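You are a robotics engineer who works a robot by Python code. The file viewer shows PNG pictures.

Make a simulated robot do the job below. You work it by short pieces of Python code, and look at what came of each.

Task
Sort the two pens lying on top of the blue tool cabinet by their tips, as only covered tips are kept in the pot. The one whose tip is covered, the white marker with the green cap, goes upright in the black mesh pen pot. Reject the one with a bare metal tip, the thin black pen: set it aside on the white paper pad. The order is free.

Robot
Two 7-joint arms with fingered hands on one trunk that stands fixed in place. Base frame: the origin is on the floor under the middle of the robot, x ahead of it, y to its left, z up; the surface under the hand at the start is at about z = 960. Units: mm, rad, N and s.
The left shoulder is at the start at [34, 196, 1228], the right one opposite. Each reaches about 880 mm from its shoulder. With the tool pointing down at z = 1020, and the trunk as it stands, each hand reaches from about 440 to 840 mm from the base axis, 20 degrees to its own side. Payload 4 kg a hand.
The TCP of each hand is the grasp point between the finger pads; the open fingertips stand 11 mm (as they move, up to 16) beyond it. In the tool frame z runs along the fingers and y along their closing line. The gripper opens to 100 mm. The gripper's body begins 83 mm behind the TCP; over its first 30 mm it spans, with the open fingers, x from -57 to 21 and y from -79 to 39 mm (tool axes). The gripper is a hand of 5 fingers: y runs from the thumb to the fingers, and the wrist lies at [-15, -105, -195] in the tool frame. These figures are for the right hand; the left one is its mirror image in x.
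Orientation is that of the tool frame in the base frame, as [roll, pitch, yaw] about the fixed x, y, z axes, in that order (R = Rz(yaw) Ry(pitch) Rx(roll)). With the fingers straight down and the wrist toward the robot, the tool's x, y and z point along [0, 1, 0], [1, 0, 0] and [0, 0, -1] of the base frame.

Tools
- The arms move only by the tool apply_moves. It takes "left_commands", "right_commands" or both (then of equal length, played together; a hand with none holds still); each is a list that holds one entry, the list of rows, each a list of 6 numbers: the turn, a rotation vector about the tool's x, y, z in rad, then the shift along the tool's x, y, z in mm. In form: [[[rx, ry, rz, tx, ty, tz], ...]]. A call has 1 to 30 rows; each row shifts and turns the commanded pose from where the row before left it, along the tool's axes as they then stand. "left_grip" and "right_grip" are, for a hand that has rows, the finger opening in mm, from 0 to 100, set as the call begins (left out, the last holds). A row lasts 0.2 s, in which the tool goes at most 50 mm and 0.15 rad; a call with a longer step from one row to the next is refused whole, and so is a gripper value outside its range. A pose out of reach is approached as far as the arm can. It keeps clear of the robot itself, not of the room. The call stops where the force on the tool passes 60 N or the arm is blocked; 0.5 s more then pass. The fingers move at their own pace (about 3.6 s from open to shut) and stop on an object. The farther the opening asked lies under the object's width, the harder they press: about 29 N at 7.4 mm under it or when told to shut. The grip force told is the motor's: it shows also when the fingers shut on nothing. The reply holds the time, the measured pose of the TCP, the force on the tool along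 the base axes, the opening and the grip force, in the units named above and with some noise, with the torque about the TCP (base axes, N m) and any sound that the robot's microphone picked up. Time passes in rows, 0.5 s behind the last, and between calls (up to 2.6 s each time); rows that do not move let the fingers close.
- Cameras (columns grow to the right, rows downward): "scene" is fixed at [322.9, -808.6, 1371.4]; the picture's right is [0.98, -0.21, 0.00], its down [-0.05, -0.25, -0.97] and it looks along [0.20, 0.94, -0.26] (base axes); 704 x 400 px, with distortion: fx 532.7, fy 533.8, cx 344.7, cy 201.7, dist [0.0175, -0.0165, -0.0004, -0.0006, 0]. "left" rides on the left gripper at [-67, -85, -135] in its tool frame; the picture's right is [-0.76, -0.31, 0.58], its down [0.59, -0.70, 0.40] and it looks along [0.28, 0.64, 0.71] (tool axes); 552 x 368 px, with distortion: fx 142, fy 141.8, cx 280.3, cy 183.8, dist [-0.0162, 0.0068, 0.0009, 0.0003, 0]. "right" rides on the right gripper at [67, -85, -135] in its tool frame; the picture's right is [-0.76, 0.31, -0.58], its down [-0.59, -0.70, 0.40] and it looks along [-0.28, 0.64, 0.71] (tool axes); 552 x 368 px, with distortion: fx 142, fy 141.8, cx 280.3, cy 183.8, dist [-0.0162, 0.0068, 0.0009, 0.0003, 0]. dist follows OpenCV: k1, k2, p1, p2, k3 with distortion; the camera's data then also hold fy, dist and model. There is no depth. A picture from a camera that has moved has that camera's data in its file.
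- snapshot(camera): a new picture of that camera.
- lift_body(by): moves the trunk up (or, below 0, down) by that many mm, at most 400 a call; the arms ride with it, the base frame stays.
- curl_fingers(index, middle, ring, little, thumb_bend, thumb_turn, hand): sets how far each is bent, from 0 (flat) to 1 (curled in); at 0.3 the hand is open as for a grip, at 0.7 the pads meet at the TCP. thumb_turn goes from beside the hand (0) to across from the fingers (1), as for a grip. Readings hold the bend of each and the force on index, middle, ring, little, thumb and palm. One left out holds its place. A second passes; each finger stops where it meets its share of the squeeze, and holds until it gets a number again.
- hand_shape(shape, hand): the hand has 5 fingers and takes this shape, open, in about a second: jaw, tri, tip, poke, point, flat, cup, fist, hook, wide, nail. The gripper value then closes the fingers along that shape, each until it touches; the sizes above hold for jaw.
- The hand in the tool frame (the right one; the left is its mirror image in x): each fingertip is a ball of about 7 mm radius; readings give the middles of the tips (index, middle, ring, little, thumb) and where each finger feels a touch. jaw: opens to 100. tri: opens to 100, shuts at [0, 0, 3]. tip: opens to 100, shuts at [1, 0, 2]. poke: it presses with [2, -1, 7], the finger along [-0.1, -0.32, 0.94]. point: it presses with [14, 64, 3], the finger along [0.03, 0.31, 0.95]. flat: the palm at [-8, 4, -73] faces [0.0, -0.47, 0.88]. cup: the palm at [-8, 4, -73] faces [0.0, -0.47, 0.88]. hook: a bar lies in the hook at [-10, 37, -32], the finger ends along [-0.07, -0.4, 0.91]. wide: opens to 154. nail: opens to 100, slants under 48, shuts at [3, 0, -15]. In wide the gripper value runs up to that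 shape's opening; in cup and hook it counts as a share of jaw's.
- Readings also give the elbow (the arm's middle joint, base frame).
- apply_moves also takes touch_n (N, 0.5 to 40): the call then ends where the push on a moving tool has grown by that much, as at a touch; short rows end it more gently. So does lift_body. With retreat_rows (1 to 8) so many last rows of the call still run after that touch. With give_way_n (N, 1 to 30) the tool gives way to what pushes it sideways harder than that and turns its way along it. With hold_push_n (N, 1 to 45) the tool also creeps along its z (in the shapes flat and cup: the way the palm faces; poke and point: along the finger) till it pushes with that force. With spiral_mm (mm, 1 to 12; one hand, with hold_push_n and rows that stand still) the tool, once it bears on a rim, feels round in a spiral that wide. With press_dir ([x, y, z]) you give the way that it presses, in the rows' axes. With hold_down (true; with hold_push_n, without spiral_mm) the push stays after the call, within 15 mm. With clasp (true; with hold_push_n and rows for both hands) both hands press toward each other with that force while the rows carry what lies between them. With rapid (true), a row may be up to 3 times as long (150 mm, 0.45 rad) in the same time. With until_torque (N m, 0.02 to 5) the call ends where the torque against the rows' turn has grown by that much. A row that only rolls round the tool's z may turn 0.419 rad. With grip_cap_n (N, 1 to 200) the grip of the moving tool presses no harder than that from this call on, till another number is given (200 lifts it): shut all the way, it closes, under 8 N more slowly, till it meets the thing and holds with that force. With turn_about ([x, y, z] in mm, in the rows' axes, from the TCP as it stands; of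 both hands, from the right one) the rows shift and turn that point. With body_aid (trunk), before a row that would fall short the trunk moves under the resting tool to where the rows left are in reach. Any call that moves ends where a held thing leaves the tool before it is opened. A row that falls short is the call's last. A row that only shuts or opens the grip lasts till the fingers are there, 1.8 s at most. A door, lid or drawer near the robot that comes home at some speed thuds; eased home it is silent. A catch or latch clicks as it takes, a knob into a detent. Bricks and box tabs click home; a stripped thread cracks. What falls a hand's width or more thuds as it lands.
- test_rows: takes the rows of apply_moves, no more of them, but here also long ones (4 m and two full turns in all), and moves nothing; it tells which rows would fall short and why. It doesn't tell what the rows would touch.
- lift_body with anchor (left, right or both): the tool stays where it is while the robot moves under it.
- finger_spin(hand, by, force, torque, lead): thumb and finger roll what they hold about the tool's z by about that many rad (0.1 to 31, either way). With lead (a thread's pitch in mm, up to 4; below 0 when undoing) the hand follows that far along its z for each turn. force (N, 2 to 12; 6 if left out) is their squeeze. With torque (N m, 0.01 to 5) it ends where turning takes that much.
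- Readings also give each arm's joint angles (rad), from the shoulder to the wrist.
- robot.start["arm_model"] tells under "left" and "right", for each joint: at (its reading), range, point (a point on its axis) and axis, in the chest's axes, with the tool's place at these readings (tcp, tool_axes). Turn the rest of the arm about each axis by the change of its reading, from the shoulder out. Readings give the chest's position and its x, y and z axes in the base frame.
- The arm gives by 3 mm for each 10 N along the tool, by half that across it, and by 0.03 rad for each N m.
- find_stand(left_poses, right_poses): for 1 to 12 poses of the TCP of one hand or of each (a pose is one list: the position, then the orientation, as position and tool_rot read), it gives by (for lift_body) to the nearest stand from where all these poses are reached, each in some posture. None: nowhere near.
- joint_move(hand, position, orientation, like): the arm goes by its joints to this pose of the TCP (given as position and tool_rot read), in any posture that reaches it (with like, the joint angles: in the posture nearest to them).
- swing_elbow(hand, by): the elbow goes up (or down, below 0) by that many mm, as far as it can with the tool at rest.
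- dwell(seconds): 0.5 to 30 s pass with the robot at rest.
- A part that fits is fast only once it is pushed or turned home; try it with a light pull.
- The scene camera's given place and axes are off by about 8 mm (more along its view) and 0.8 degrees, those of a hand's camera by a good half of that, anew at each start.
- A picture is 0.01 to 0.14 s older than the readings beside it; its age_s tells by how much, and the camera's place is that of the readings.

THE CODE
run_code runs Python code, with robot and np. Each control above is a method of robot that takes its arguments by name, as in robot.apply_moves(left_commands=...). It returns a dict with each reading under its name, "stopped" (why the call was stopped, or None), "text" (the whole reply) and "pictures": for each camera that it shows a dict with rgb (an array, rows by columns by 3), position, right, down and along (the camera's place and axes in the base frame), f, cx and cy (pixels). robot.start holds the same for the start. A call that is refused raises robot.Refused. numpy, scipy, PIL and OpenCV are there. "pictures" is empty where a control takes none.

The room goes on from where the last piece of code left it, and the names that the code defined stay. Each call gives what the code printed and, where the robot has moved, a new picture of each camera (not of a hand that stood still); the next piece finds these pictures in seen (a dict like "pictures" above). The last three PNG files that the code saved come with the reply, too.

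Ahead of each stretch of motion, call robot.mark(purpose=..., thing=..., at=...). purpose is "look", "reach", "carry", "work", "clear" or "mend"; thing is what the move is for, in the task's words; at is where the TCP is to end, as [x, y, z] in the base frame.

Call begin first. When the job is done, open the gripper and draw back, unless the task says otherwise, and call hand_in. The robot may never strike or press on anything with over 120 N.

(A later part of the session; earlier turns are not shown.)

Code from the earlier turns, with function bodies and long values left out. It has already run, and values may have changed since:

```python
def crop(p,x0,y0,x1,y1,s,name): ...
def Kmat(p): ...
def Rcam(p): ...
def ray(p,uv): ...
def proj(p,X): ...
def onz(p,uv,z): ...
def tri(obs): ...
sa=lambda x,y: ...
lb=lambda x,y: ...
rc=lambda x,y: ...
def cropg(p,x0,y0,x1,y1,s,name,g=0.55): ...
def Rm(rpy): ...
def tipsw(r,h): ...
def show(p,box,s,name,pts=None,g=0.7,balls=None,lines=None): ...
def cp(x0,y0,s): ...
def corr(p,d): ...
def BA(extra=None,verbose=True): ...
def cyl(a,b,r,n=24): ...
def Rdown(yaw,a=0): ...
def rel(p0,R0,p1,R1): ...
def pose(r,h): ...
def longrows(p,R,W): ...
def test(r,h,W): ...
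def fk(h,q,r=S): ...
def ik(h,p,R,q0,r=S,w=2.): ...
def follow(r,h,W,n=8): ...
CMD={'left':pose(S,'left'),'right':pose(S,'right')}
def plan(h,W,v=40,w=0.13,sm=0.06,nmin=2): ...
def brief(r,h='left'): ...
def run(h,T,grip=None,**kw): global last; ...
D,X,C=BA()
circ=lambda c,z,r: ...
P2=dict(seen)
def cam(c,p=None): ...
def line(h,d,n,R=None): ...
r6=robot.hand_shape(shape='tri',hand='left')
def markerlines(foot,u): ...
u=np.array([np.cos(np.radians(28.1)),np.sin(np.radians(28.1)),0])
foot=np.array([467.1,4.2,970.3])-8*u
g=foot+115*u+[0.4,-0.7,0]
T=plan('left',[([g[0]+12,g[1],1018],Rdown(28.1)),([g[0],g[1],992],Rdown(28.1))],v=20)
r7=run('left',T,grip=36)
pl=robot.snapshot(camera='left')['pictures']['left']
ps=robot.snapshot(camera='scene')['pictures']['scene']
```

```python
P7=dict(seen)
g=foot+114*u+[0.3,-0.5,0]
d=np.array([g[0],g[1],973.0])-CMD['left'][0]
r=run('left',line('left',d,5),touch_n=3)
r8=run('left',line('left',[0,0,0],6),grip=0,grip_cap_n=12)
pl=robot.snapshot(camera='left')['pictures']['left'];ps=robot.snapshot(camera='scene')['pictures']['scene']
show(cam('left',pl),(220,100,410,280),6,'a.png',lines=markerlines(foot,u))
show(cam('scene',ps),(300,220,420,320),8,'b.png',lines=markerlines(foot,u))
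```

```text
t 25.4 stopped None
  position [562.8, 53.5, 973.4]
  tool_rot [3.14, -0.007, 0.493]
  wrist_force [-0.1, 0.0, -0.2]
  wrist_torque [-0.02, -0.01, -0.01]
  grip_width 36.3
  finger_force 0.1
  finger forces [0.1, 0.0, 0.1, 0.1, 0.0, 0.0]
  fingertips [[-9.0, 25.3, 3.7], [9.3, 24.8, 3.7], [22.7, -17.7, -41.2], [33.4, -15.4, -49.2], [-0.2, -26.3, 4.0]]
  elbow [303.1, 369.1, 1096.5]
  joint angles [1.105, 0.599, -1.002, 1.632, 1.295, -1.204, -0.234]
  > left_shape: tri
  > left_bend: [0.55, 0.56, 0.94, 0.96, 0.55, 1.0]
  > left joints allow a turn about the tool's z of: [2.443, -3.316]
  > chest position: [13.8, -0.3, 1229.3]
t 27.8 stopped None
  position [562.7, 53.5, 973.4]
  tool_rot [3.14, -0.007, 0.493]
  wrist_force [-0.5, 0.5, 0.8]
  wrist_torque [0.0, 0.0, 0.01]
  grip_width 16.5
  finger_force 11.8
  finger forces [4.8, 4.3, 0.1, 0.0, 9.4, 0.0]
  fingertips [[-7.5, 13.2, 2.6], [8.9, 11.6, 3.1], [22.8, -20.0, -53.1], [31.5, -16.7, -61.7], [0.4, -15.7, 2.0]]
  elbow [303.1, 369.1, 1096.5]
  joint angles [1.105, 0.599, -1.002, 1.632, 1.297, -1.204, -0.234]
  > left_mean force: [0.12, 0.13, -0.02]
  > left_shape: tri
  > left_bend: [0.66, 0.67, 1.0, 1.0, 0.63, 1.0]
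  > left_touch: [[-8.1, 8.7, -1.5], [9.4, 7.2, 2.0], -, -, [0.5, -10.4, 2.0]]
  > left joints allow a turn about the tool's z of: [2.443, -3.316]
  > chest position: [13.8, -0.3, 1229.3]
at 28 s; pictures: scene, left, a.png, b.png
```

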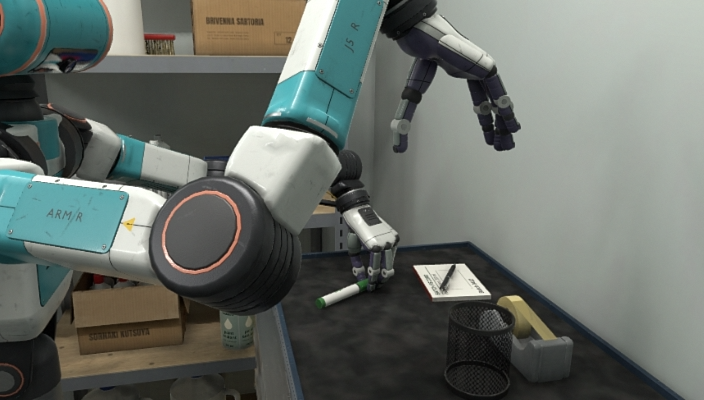

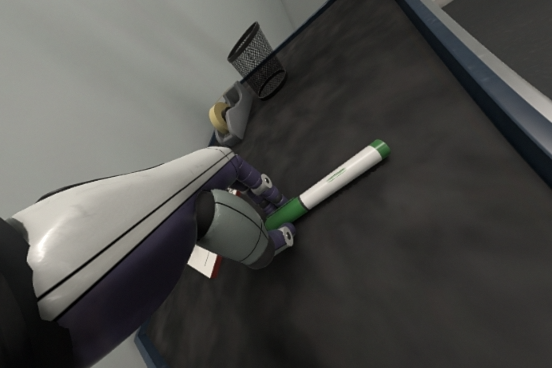

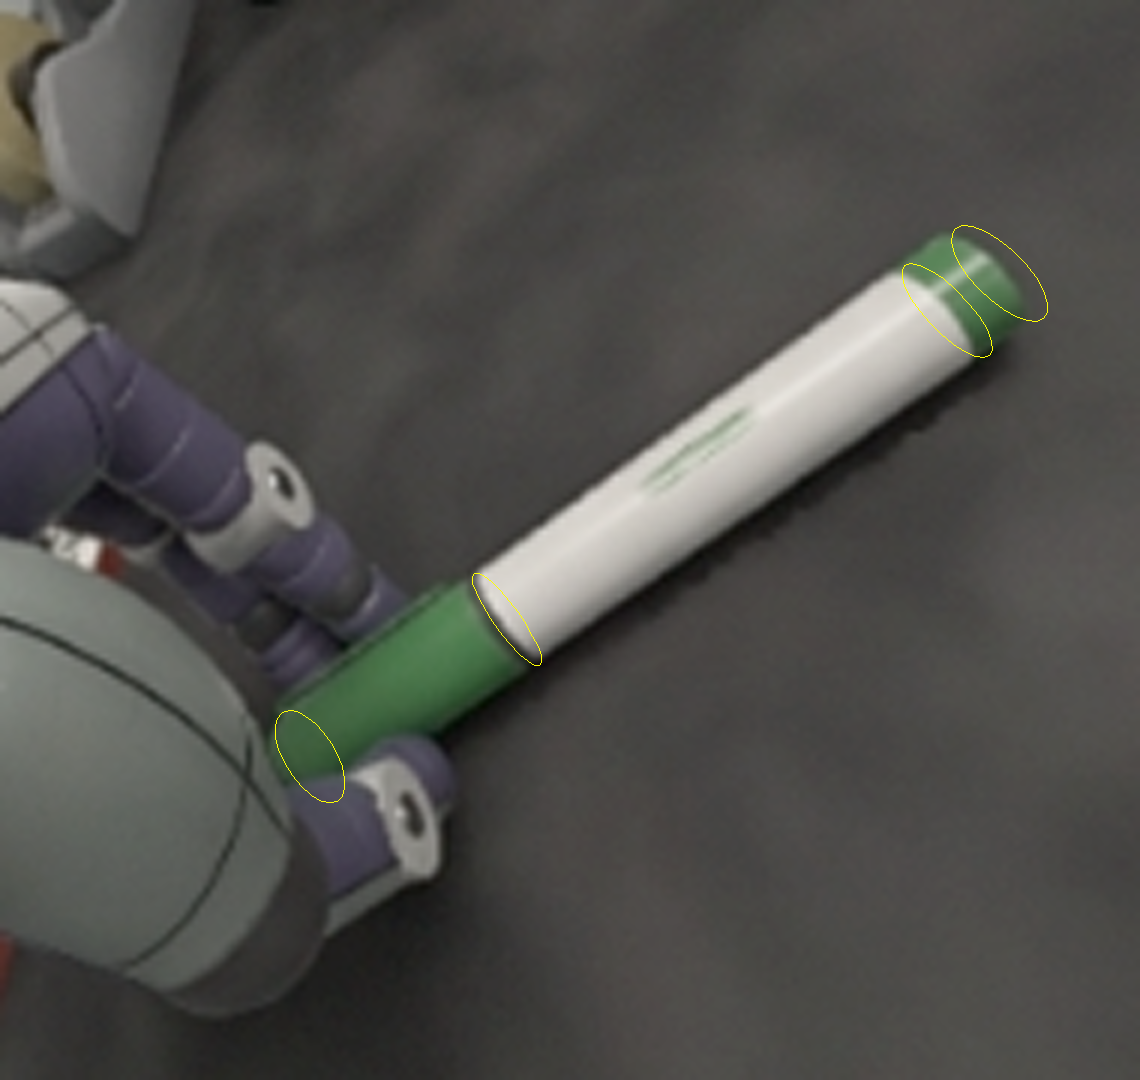

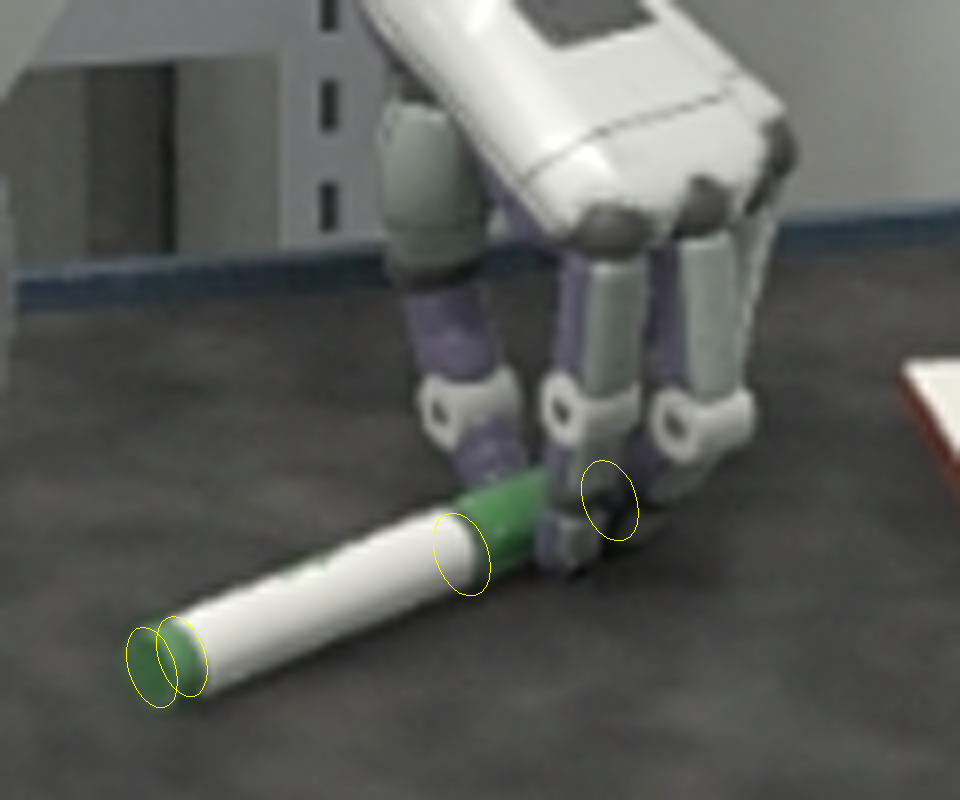

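```python
P8=dict(seen)
robot.mark(purpose='carry',thing='white marker with the green cap',at=[648,-259,1077])
p,R=CMD['left']
TL=plan('left',[(p+[0,0,45],R),([615,-160,1180],Rdown(-12,78))],v=20,w=0.095,sm=0.05)
n=len(TL);pr,Rr_=CMD['right']
ss=np.clip(np.arange(1,n+1)/(n*0.7),0,1);ss=ss*ss*(3-2*ss)
TR=[(pr+np.array([0,-35,55])*s_,Rr_) for s_ in ss]
rl,rr_=longrows(*CMD['left'],TL),longrows(*CMD['right'],TR)
t=robot.test_rows(left_commands=[rl],right_commands=[rr_]);print(n,t['text'])
print(np.array([a+B@[-112,0,2] for a,B in TL])[:,2])
if 'every row is in reach' in t['text']:
    r9=robot.apply_moves(left_commands=[rl],right_commands=[rr_]);brief(r9);print(r9['right_position'])
    CMD['left']=TL[-1] if not r9['stopped'] else pose(r9,'left');CMD['right']=pose(r9,'right')
```

```text
21 every row is in reach
left fingertips at the last pose, as now bent (base frame): [[613.0, -173.0, 1171.0], [617.0, -173.0, 1188.0], [573.0, -131.0, 1213.0], [565.0, -132.0, 1222.0], [620.0, -145.0, 1179.0]]
right fingertips at the last pose, as now bent (base frame): [[624.0, -280.0, 1332.0], [626.0, -297.0, 1328.0], [626.0, -314.0, 1332.0], [622.0, -329.0, 1353.0], [511.0, -286.0, 1329.0]]
[ 977.3  989.5 1005.  1014.  1017.2 1018.4 1019.5 1020.6 1022.1 1023.8 1025.9 1028.4 1031.4 1034.9 1039.  1043.8 1049.3 1055.4 1062.4 1067.4 1070. ]
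t 32.9 stopped None
  position [615.2, -159.0, 1181.2]
  tool_rot [3.11, -1.366, -0.179]
  wrist_force [0.4, -0.1, -0.1]
  wrist_torque [0.05, 0.01, -0.01]
  grip_width 16.4
  finger_force 12.0
  finger forces [4.7, 4.3, 0.1, 0.0, 9.3, 0.1]
  fingertips [[-7.5, 13.2, 2.6], [8.9, 11.6, 3.1], [23.4, -19.8, -55.0], [31.4, -18.0, -62.9], [0.4, -15.7, 2.0]]
  elbow [360.7, 272.7, 1142.0]
  joint angles [1.321, 0.305, -1.192, 1.749, 0.513, -0.677, -0.665]
  > left_shape: tri
  > left_bend: [0.66, 0.66, 1.0, 1.0, 0.63, 1.0]
  > left_touch: [[-7.6, 8.9, -1.9], [9.5, 7.1, 1.6], -, -, [0.1, -10.1, 2.5]]
  > left joints allow a turn about the tool's z of: [3.665, -1.047]
  > right joints allow a turn about the tool's z of: [1.745, -1.396]
  > chest position: [13.9, -0.4, 1228.8]
[569.3, -285.8, 1331.1]
at 33 s; pictures: scene, right, left
```

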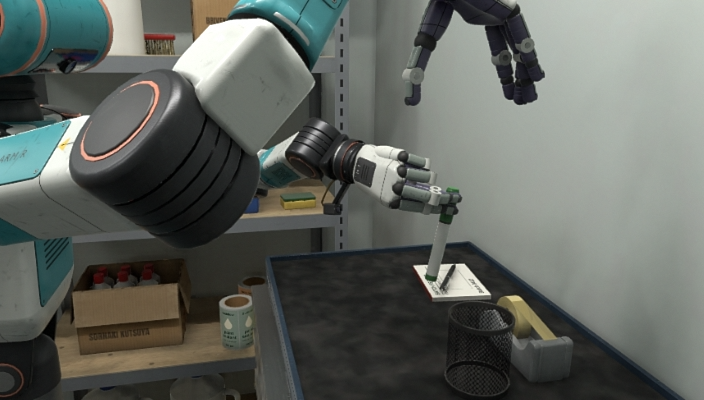

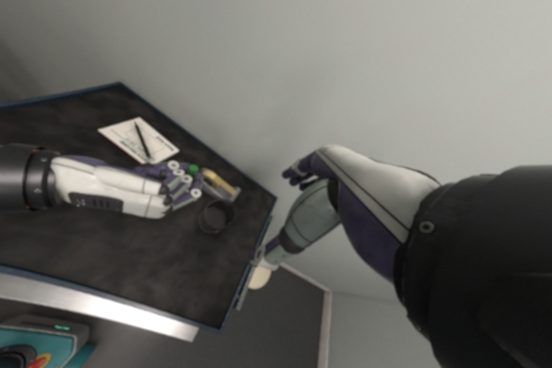

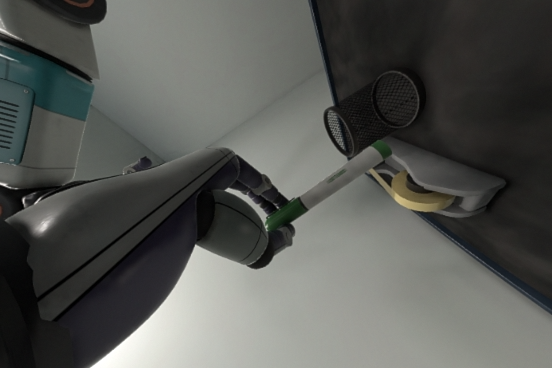

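```python
P9=dict(seen)
p,R=pose(r9,'left')
ft=p+R@[-113,0,2.5]
L=cyl(ft,ft+8*R[:,0],8.7)+cyl(ft+87*R[:,0],ft+134*R[:,0],9.5)+[circ(C,C[2],C[4]),circ(C,C[3],C[5])]
print(ft)
show(cam('left'),(250,55,440,245),6,'a.png',lines=L)
show(cam('scene'),(380,170,560,400),5,'b.png',lines=L)
show(cam('right'),(140,140,260,250),8,'c.png',lines=L)
```

```text
[ 595.  -155.4 1070.1]
at 33 s; pictures: a.png, b.png, c.png
```

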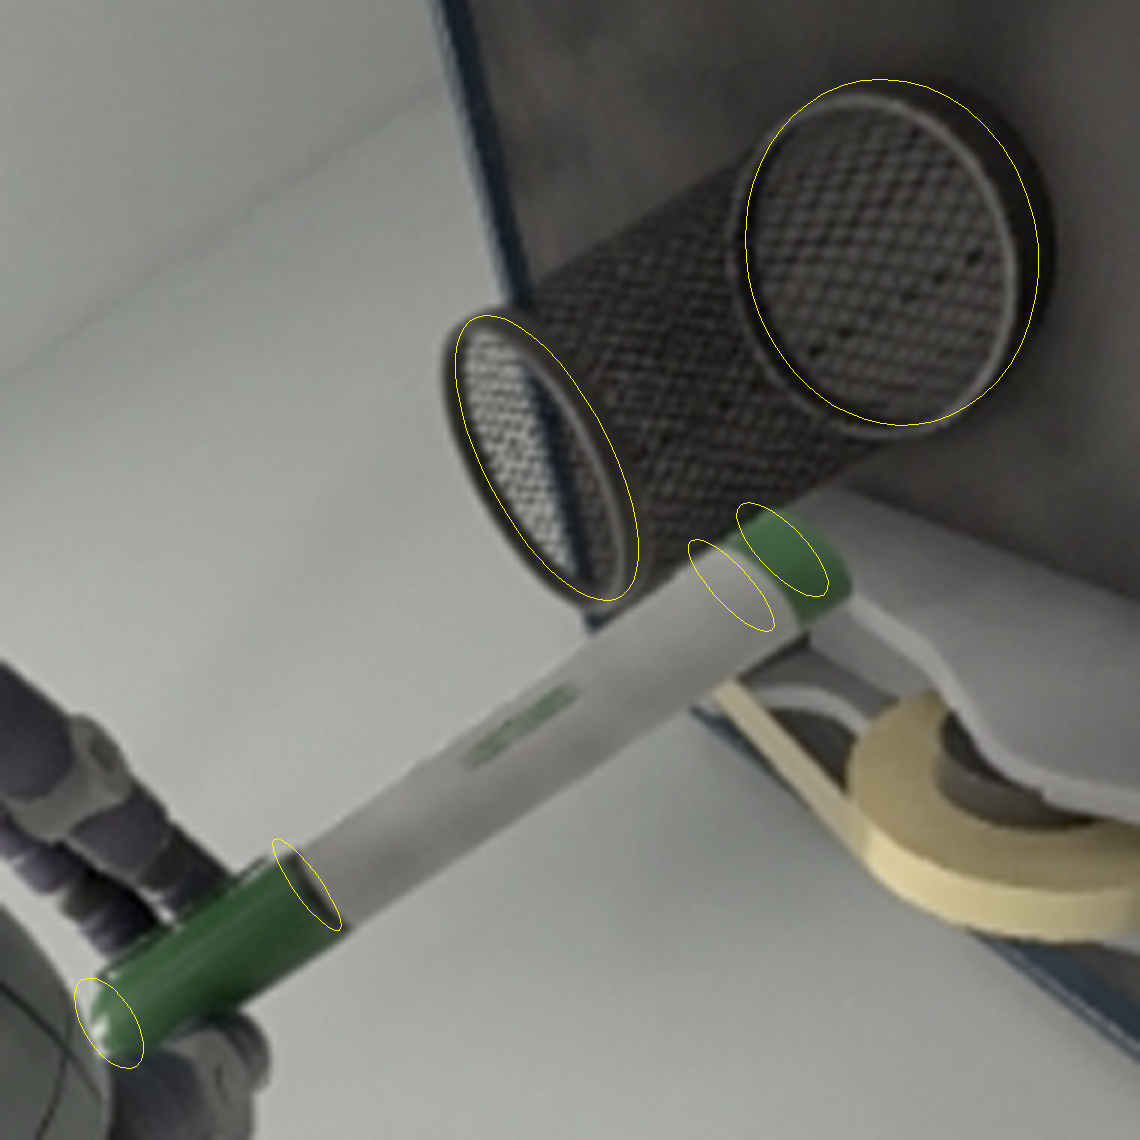

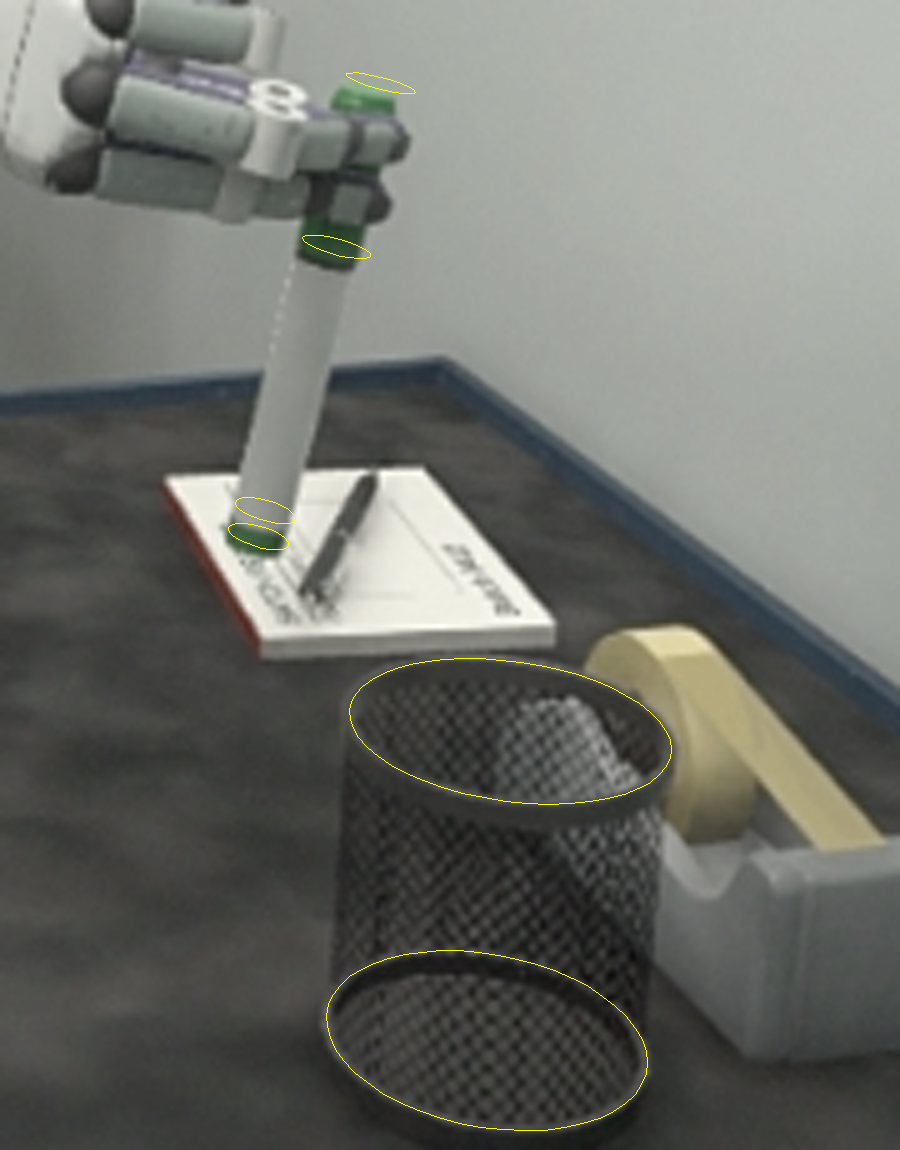

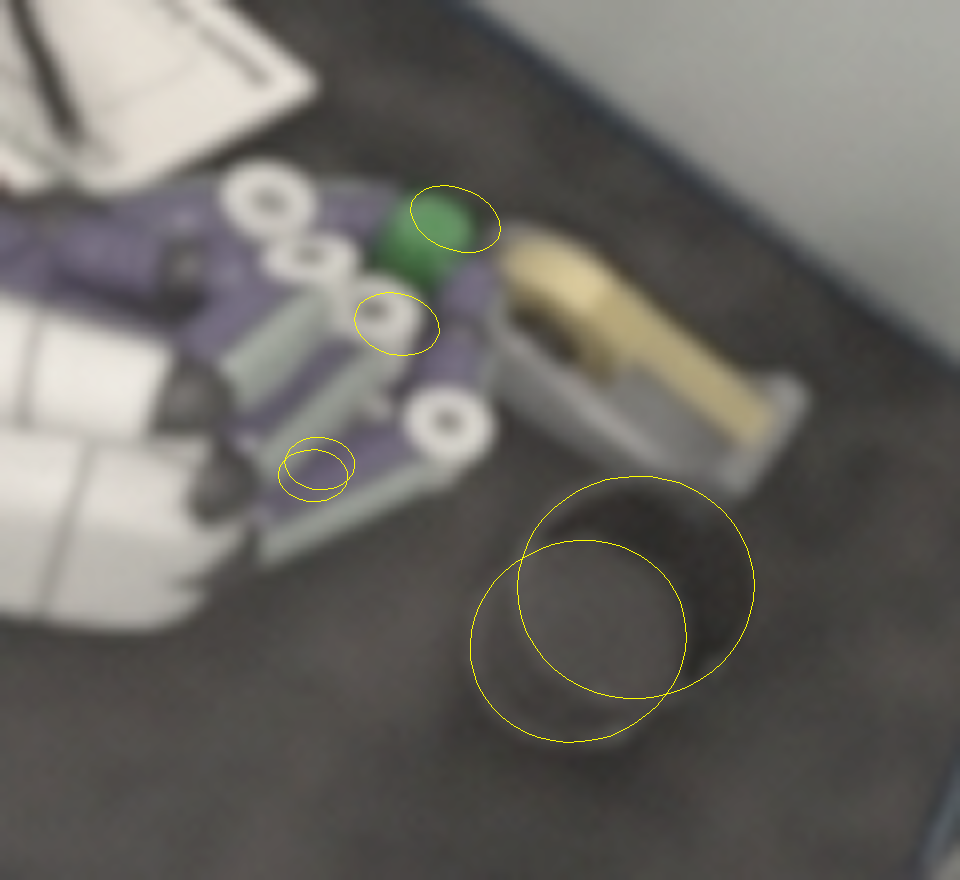

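```python
Rf=Rdown(-12,77);FT=np.array([-115,0,3.]);dl=np.array([np.cos(np.radians(-12)),np.sin(np.radians(-12)),0])
pc=np.array([623.5,-253.5,0])
def at(off,z): return pc+off*dl+[0,0,z]-Rf@FT
T=plan('left',[(at(0,1082),Rf),(at(5,976),Rf)],v=20,sm=0.06)
print(np.array([a+B@FT for a,B in T]))
r10=run('left',T)
pl=robot.snapshot(camera='left')['pictures']['left'];ps=robot.snapshot(camera='scene')['pictures']['scene']
show(cam('left',pl),(220,70,450,280),5,'a.png')
show(cam('scene',ps),(400,240,580,400),6,'b.png')
```

```text
[[ 596.3 -161.6 1067.8]
 [ 599.8 -173.6 1069.7]
 [ 605.1 -191.6 1072.4]
 [ 610.5 -209.5 1075.2]
 [ 615.8 -227.4 1077.9]
 [ 620.7 -243.7 1078.6]
 [ 623.7 -252.3 1069.8]
 [ 624.9 -253.8 1052.3]
 [ 625.7 -254.  1033.3]
 [ 626.6 -254.2 1014.2]
 [ 627.5 -254.4  995.1]
 [ 628.1 -254.5  982.4]
 [ 628.4 -254.5  976. ]]
t 36.0 stopped None
  position [649.7, -261.0, 1088.9]
  tool_rot [-3.141, -1.344, -0.211]
  wrist_force [-0.4, -0.1, -0.4]
  wrist_torque [-0.01, 0.0, -0.01]
  grip_width 16.4
  finger_force 12.2
  finger forces [4.7, 4.3, 0.0, 0.1, 9.2, 0.0]
  fingertips [[-7.5, 13.2, 2.6], [8.9, 11.6, 3.1], [23.4, -19.8, -55.0], [31.4, -18.0, -62.9], [0.4, -15.7, 2.0]]
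  elbow [351.7, 167.9, 1101.4]
  joint angles [1.215, -0.003, -1.25, 1.316, 0.335, -0.496, -0.677]
  > left_shape: tri
  > left_bend: [0.66, 0.66, 1.0, 1.0, 0.63, 1.0]
  > left_touch: [[-7.7, 9.2, -1.8], [9.2, 6.6, 2.5], -, -, [-0.2, -10.7, 2.2]]
  > left joints allow a turn about the tool's z of: [1.571, -0.698]
  > chest position: [13.8, -0.5, 1228.8]
at 36 s; pictures: scene, left, a.png, b.png
```

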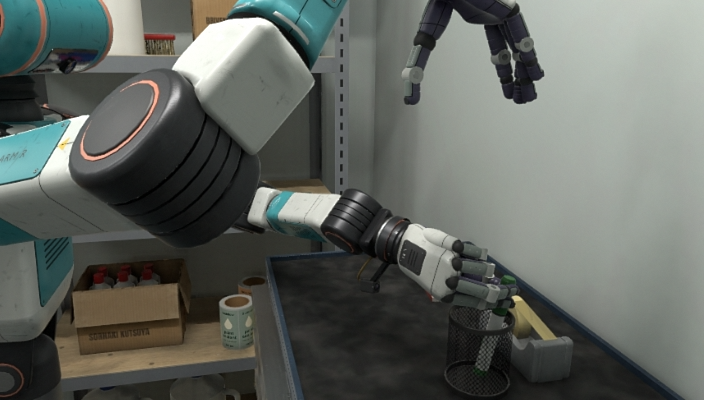

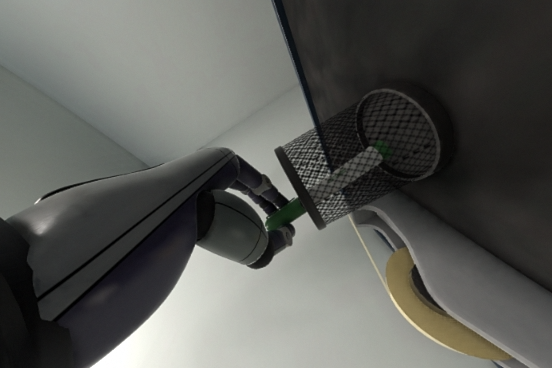

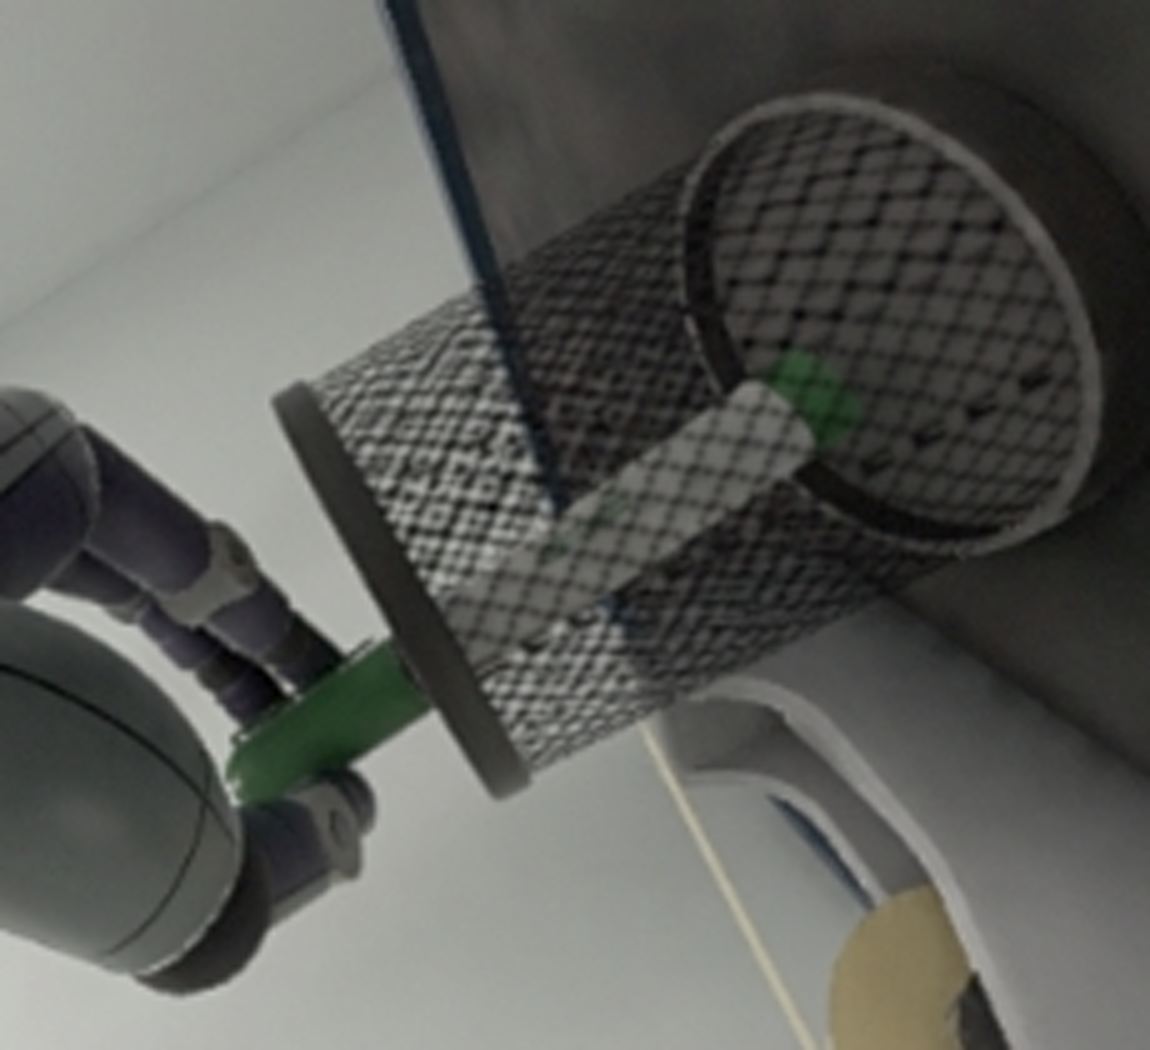

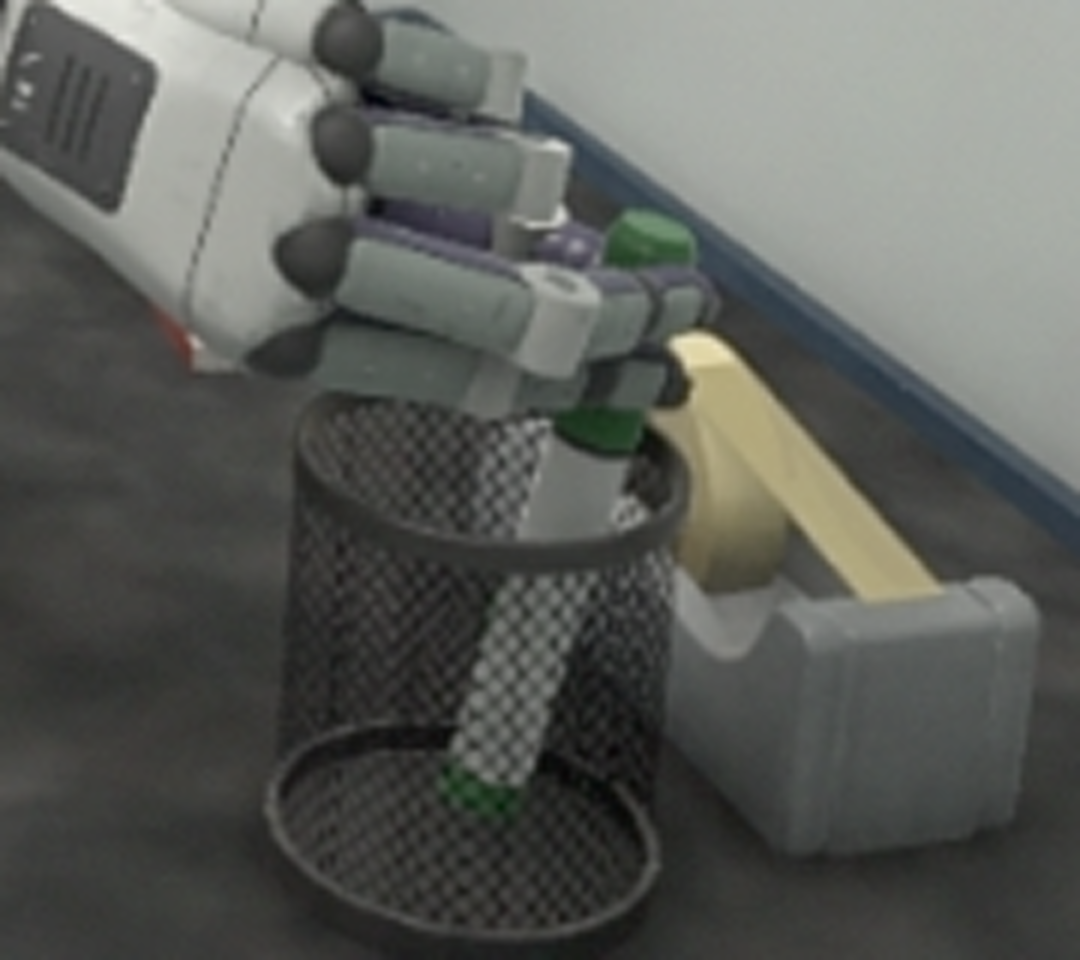

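```python
P10=dict(seen)
r11=run('left',line('left',[1.5,0,-13],7),touch_n=2)
pl=robot.snapshot(camera='left')['pictures']['left'];ps=robot.snapshot(camera='scene')['pictures']['scene']
show(cam('left',pl),(220,70,450,280),5,'a.png')
show(cam('scene',ps),(400,240,580,400),6,'b.png')
```

```text
t 37.9 stopped stopped in row 7 (left hand): the force on the tool changed by as much as was asked; the commanded pose now lies on the row's line, as far along as the tool got
  position [652.1, -260.9, 1080.4]
  tool_rot [-3.141, -1.344, -0.211]
  wrist_force [0.9, -0.9, 0.5]
  wrist_torque [0.01, 0.01, -0.01]
  grip_width 15.9
  finger_force 11.6
  finger forces [4.7, 4.4, 0.0, 0.0, 9.5, 0.1]
  fingertips [[-7.5, 13.2, 2.6], [8.9, 11.6, 3.1], [23.4, -19.8, -55.0], [31.4, -18.0, -62.9], [0.4, -15.7, 2.0]]
  elbow [352.1, 164.6, 1098.4]
  joint angles [1.199, -0.007, -1.251, 1.304, 0.319, -0.482, -0.677]
  > left_shape: tri
  > left_bend: [0.66, 0.66, 1.0, 1.0, 0.64, 1.0]
  > left_touch: [[-7.9, 7.8, -2.2], [8.9, 7.0, 2.5], -, -, [0.3, -10.6, 2.3]]
  > left joints allow a turn about the tool's z of: [1.571, -0.698]
  > chest position: [13.7, -0.4, 1228.8]
  > stopped in row 7 (left hand): the force on the tool changed by as much as was asked; the commanded pose now lies on the row's line, as far along as the tool got
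at 38 s; pictures: scene, left, a.png, b.png
```

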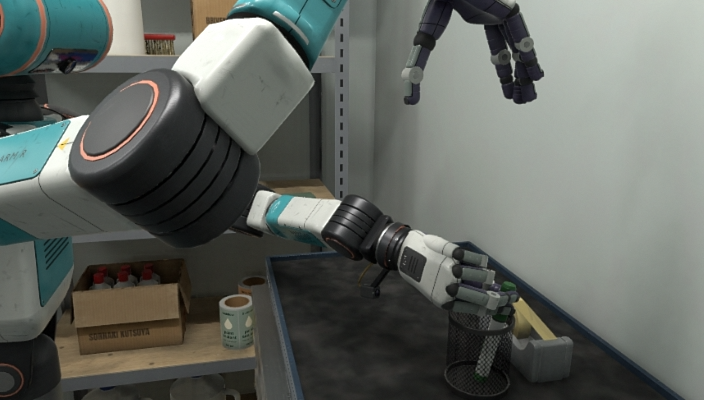

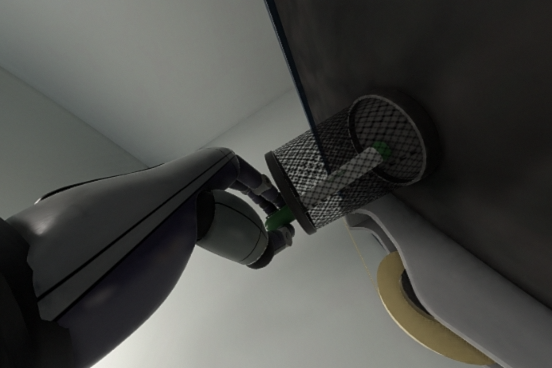

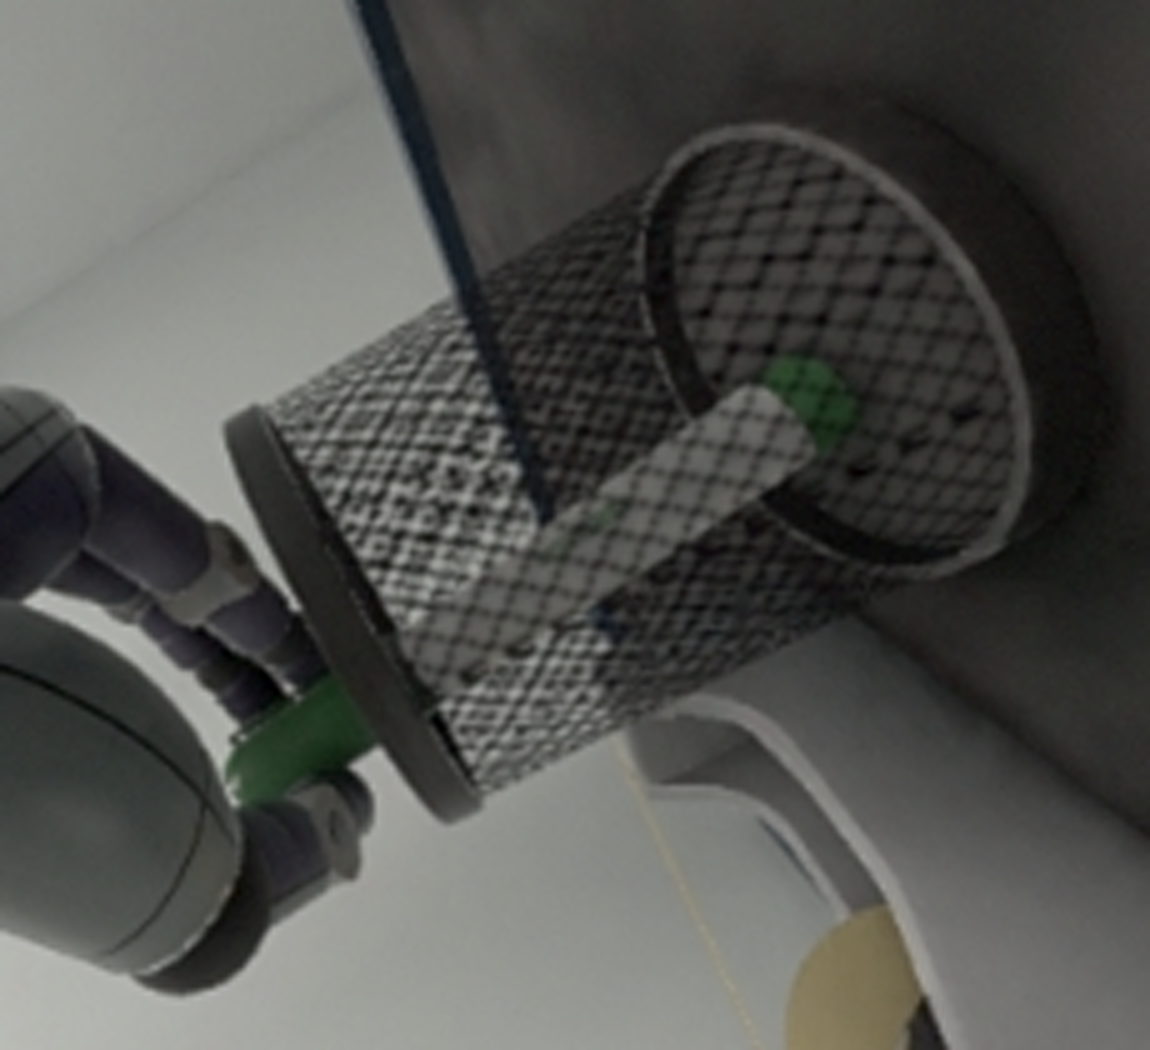

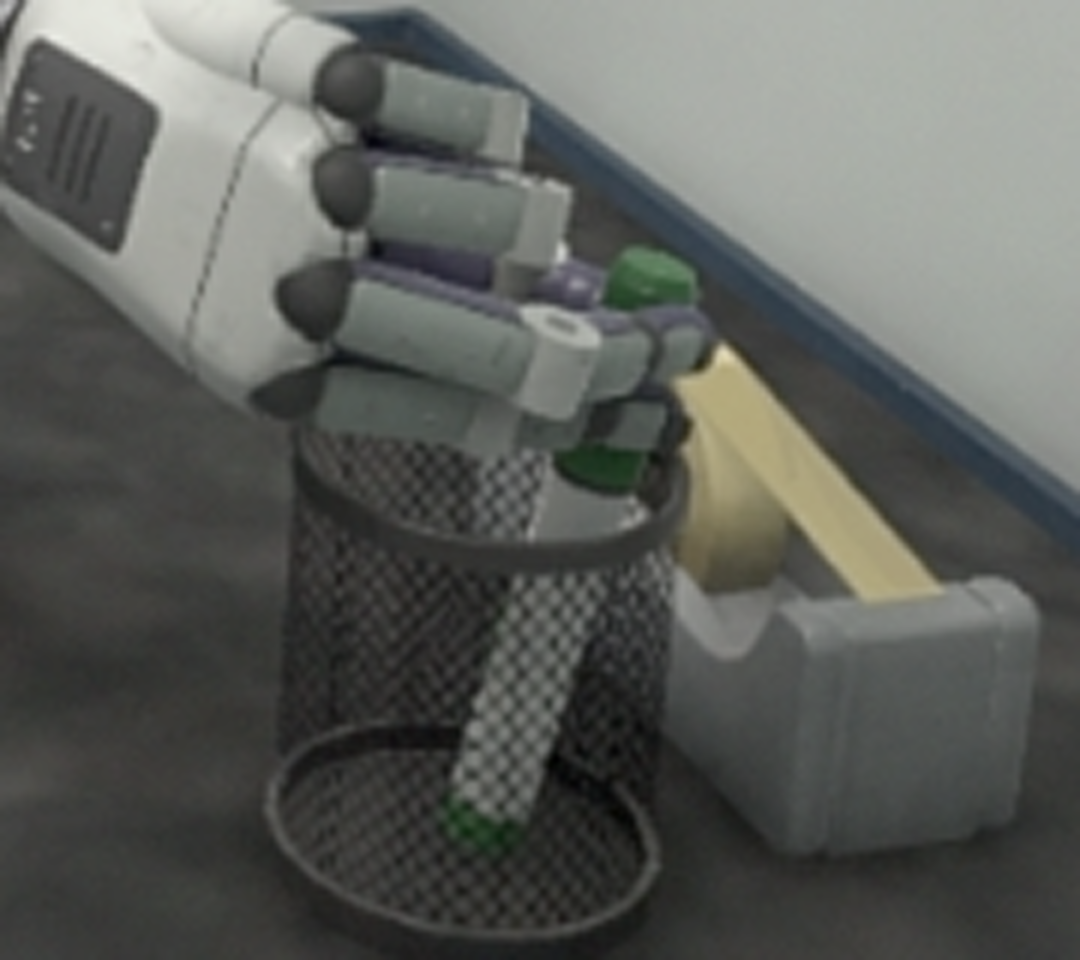

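```python
robot.mark(purpose='clear',thing='white marker with the green cap',at=[570,-150,1180])
r=run('left',line('left',[0,0,0],5),grip=44)
p,R=CMD['left']
if r['left_grip_width']>35 and max(r['left_finger forces'])<1:
    T=plan('left',[(p+[-5,1,60],R),([570,-150,1180],Rdown(-10,68))],v=24)
    r12=run('left',T,grip=100)
pl=robot.snapshot(camera='left')['pictures']['left'];ps=robot.snapshot(camera='scene')['pictures']['scene'];pr=robot.snapshot(camera='right')['pictures']['right']
Lp=[circ(C,C[2],C[4]),np.array([X['pad%d'%i] for i in (1,2,3,4,1)])]
show(cam('left',pl),(280,50,520,330),4,'a.png')
show(cam('scene',ps),(400,240,580,400),6,'b.png',lines=Lp,pts=[X['tapeA'],X['tapeB']])
show(cam('right',pr),(85,100,265,250),6,'c.png')
```

```text
t 40.3 stopped None
  position [652.3, -260.9, 1080.3]
  tool_rot [-3.141, -1.344, -0.211]
  wrist_force [-1.0, -0.9, 0.0]
  wrist_torque [0.0, -0.04, -0.02]
  grip_width 44.2
  finger_force 0.1
  finger forces [0.1, 0.0, 0.0, 0.0, 0.0, 0.0]
  fingertips [[-9.2, 28.8, 4.1], [9.2, 28.9, 4.3], [23.9, -16.9, -40.6], [33.3, -16.9, -48.9], [0.2, -30.2, 3.5]]
  elbow [352.1, 164.6, 1098.4]
  joint angles [1.199, -0.007, -1.251, 1.304, 0.319, -0.482, -0.677]
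  > left_mean force: [0.03, 0.01, 0.21]
  > left_shape: tri
  > left_bend: [0.53, 0.53, 0.94, 0.96, 0.52, 1.0]
  > left joints allow a turn about the tool's z of: [1.571, -0.698]
  > chest position: [13.8, -0.5, 1228.8]
t 42.9 stopped None
  position [570.1, -148.8, 1178.3]
  tool_rot [3.139, -1.19, -0.177]
  wrist_force [-0.5, -0.3, 0.3]
  wrist_torque [0.0, 0.0, 0.01]
  grip_width 100.2
  finger_force 0.1
  finger forces [0.0, 0.0, 0.0, 0.1, 0.1, 0.0]
  fingertips [[-9.2, 55.6, -0.2], [8.8, 57.5, 4.3], [23.9, -16.9, -40.6], [33.3, -16.9, -48.9], [0.1, -58.3, 2.9]]
  elbow [356.8, 277.8, 1151.0]
  joint angles [1.346, 0.321, -1.155, 1.888, 0.637, -0.916, -0.586]
  > left_shape: tri
  > left_bend: [0.3, 0.3, 0.94, 0.96, 0.28, 0.98]
  > left joints allow a turn about the tool's z of: [3.491, -1.396]
  > chest position: [13.8, -0.3, 1228.8]
at 43 s; pictures: scene, left, a.png, b.png, c.png
```

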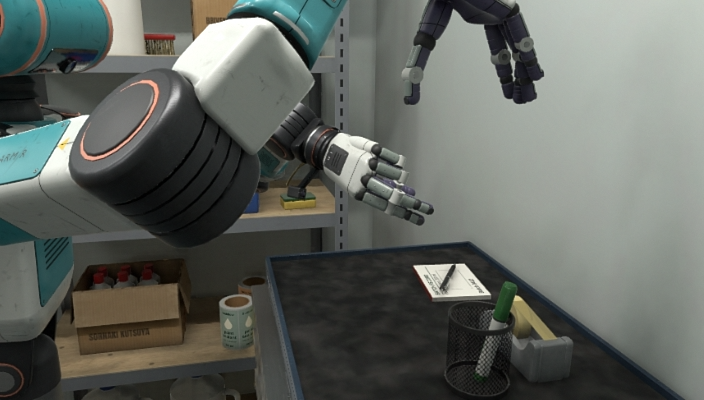

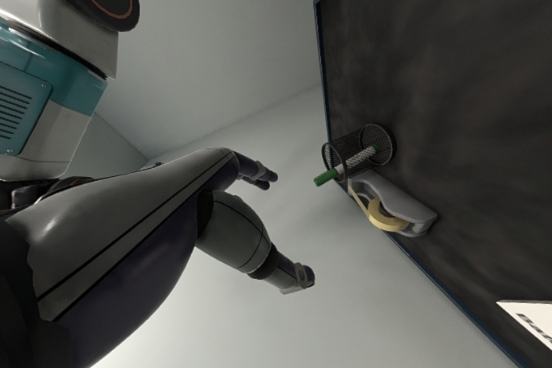

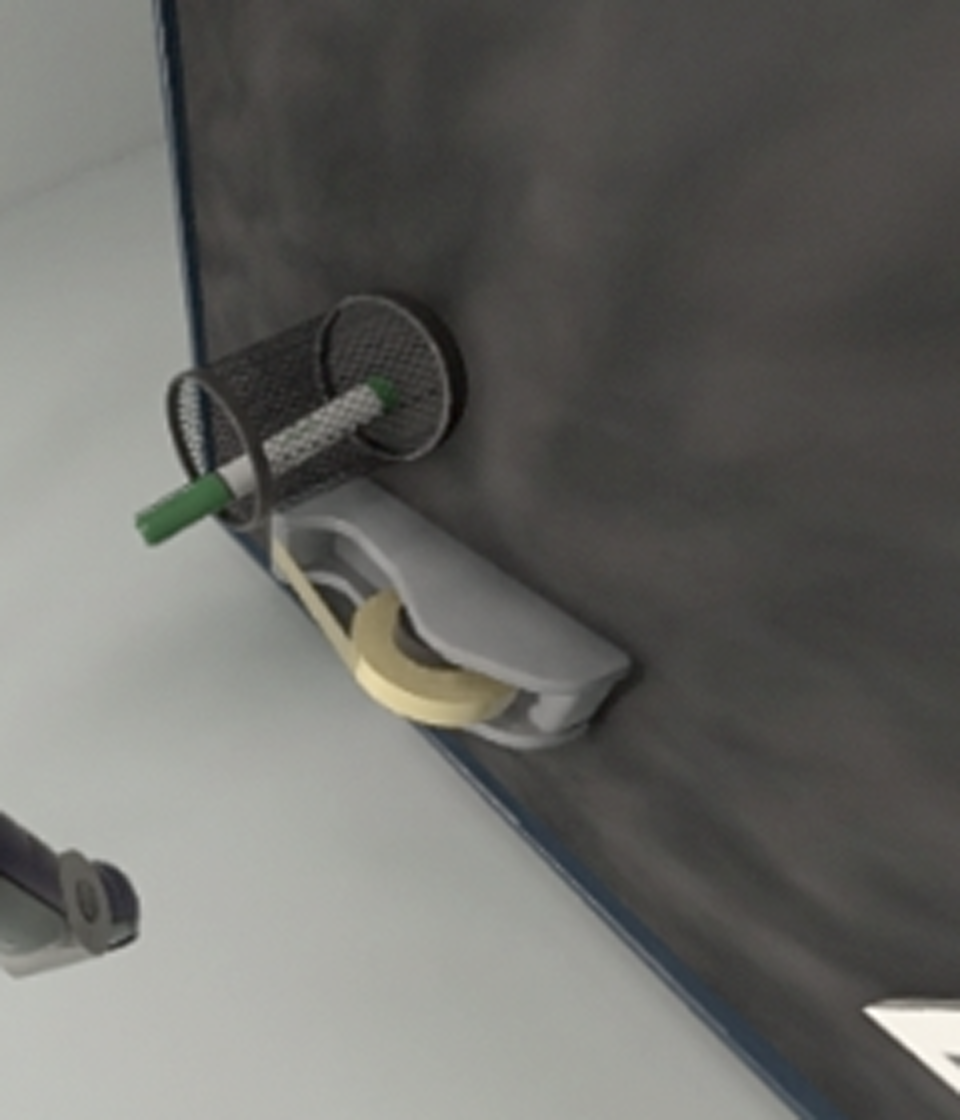

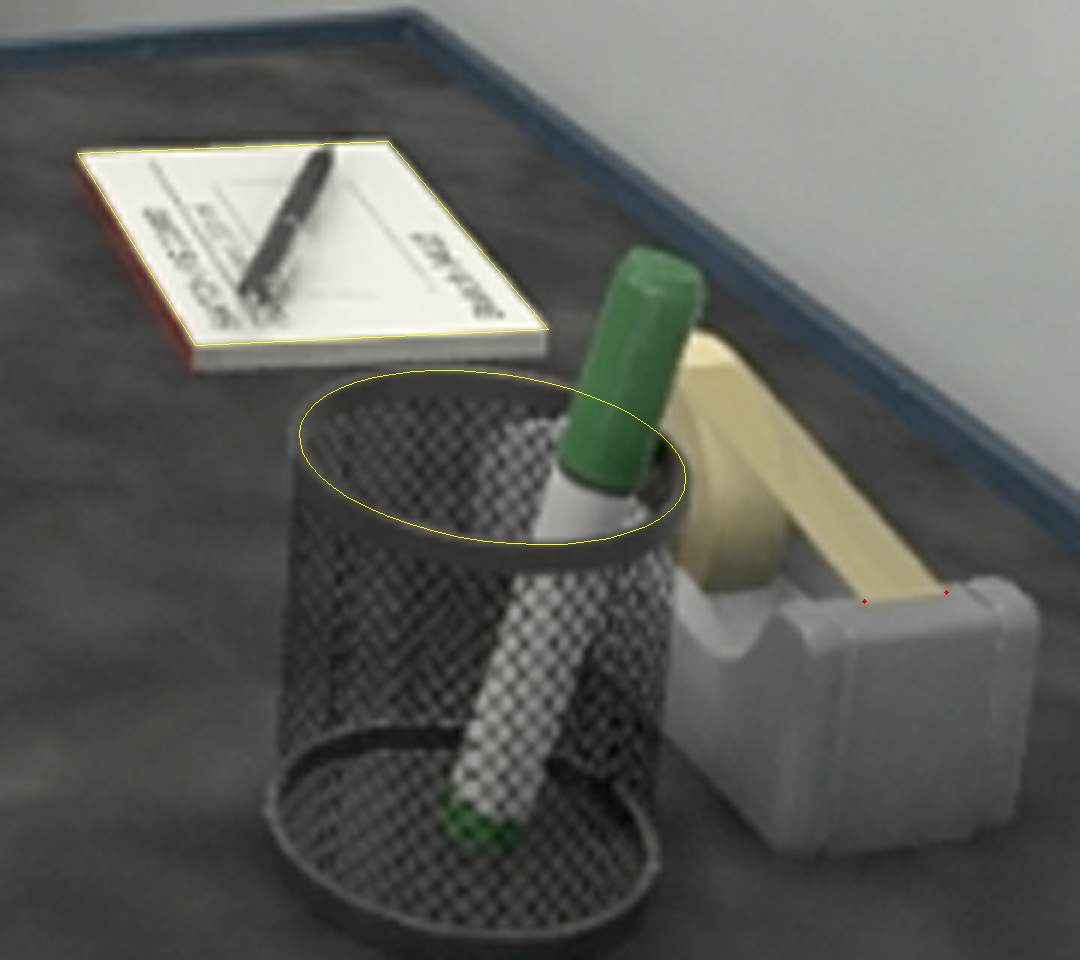

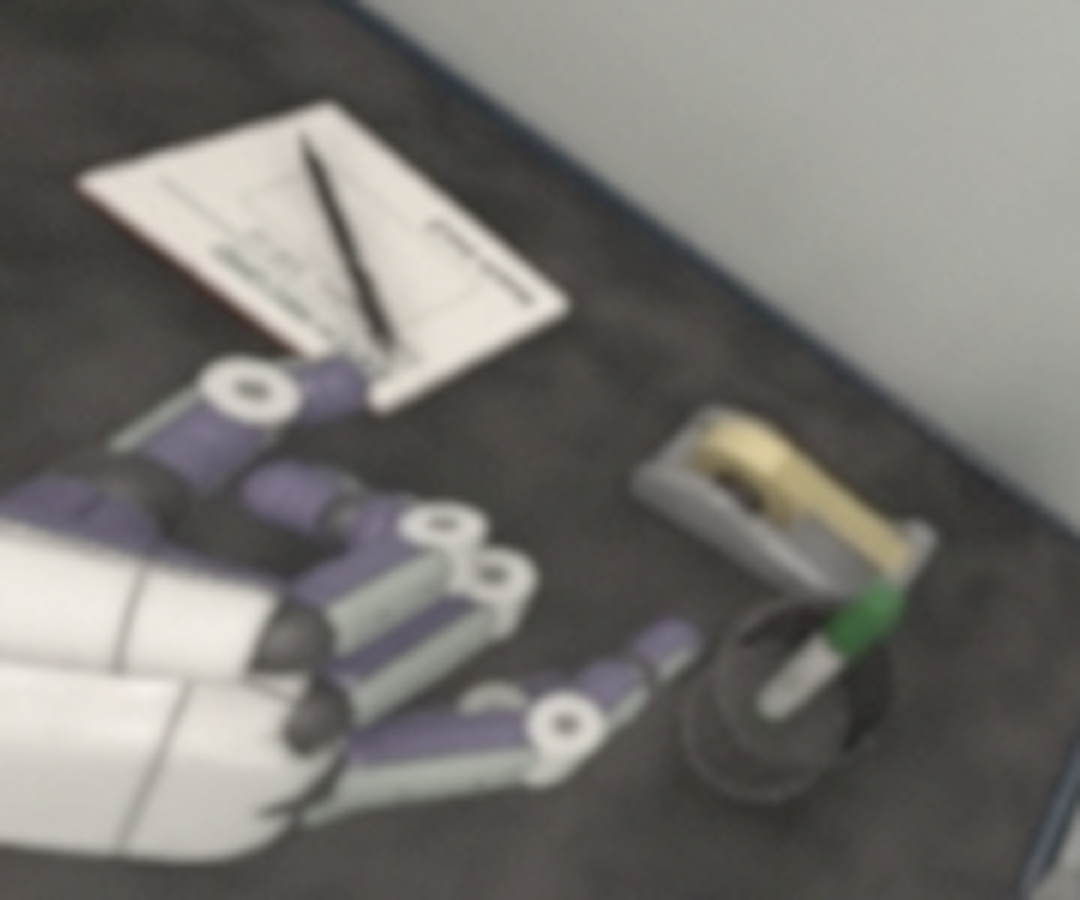

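Request:
hand_in()

```text
Handed in.
```

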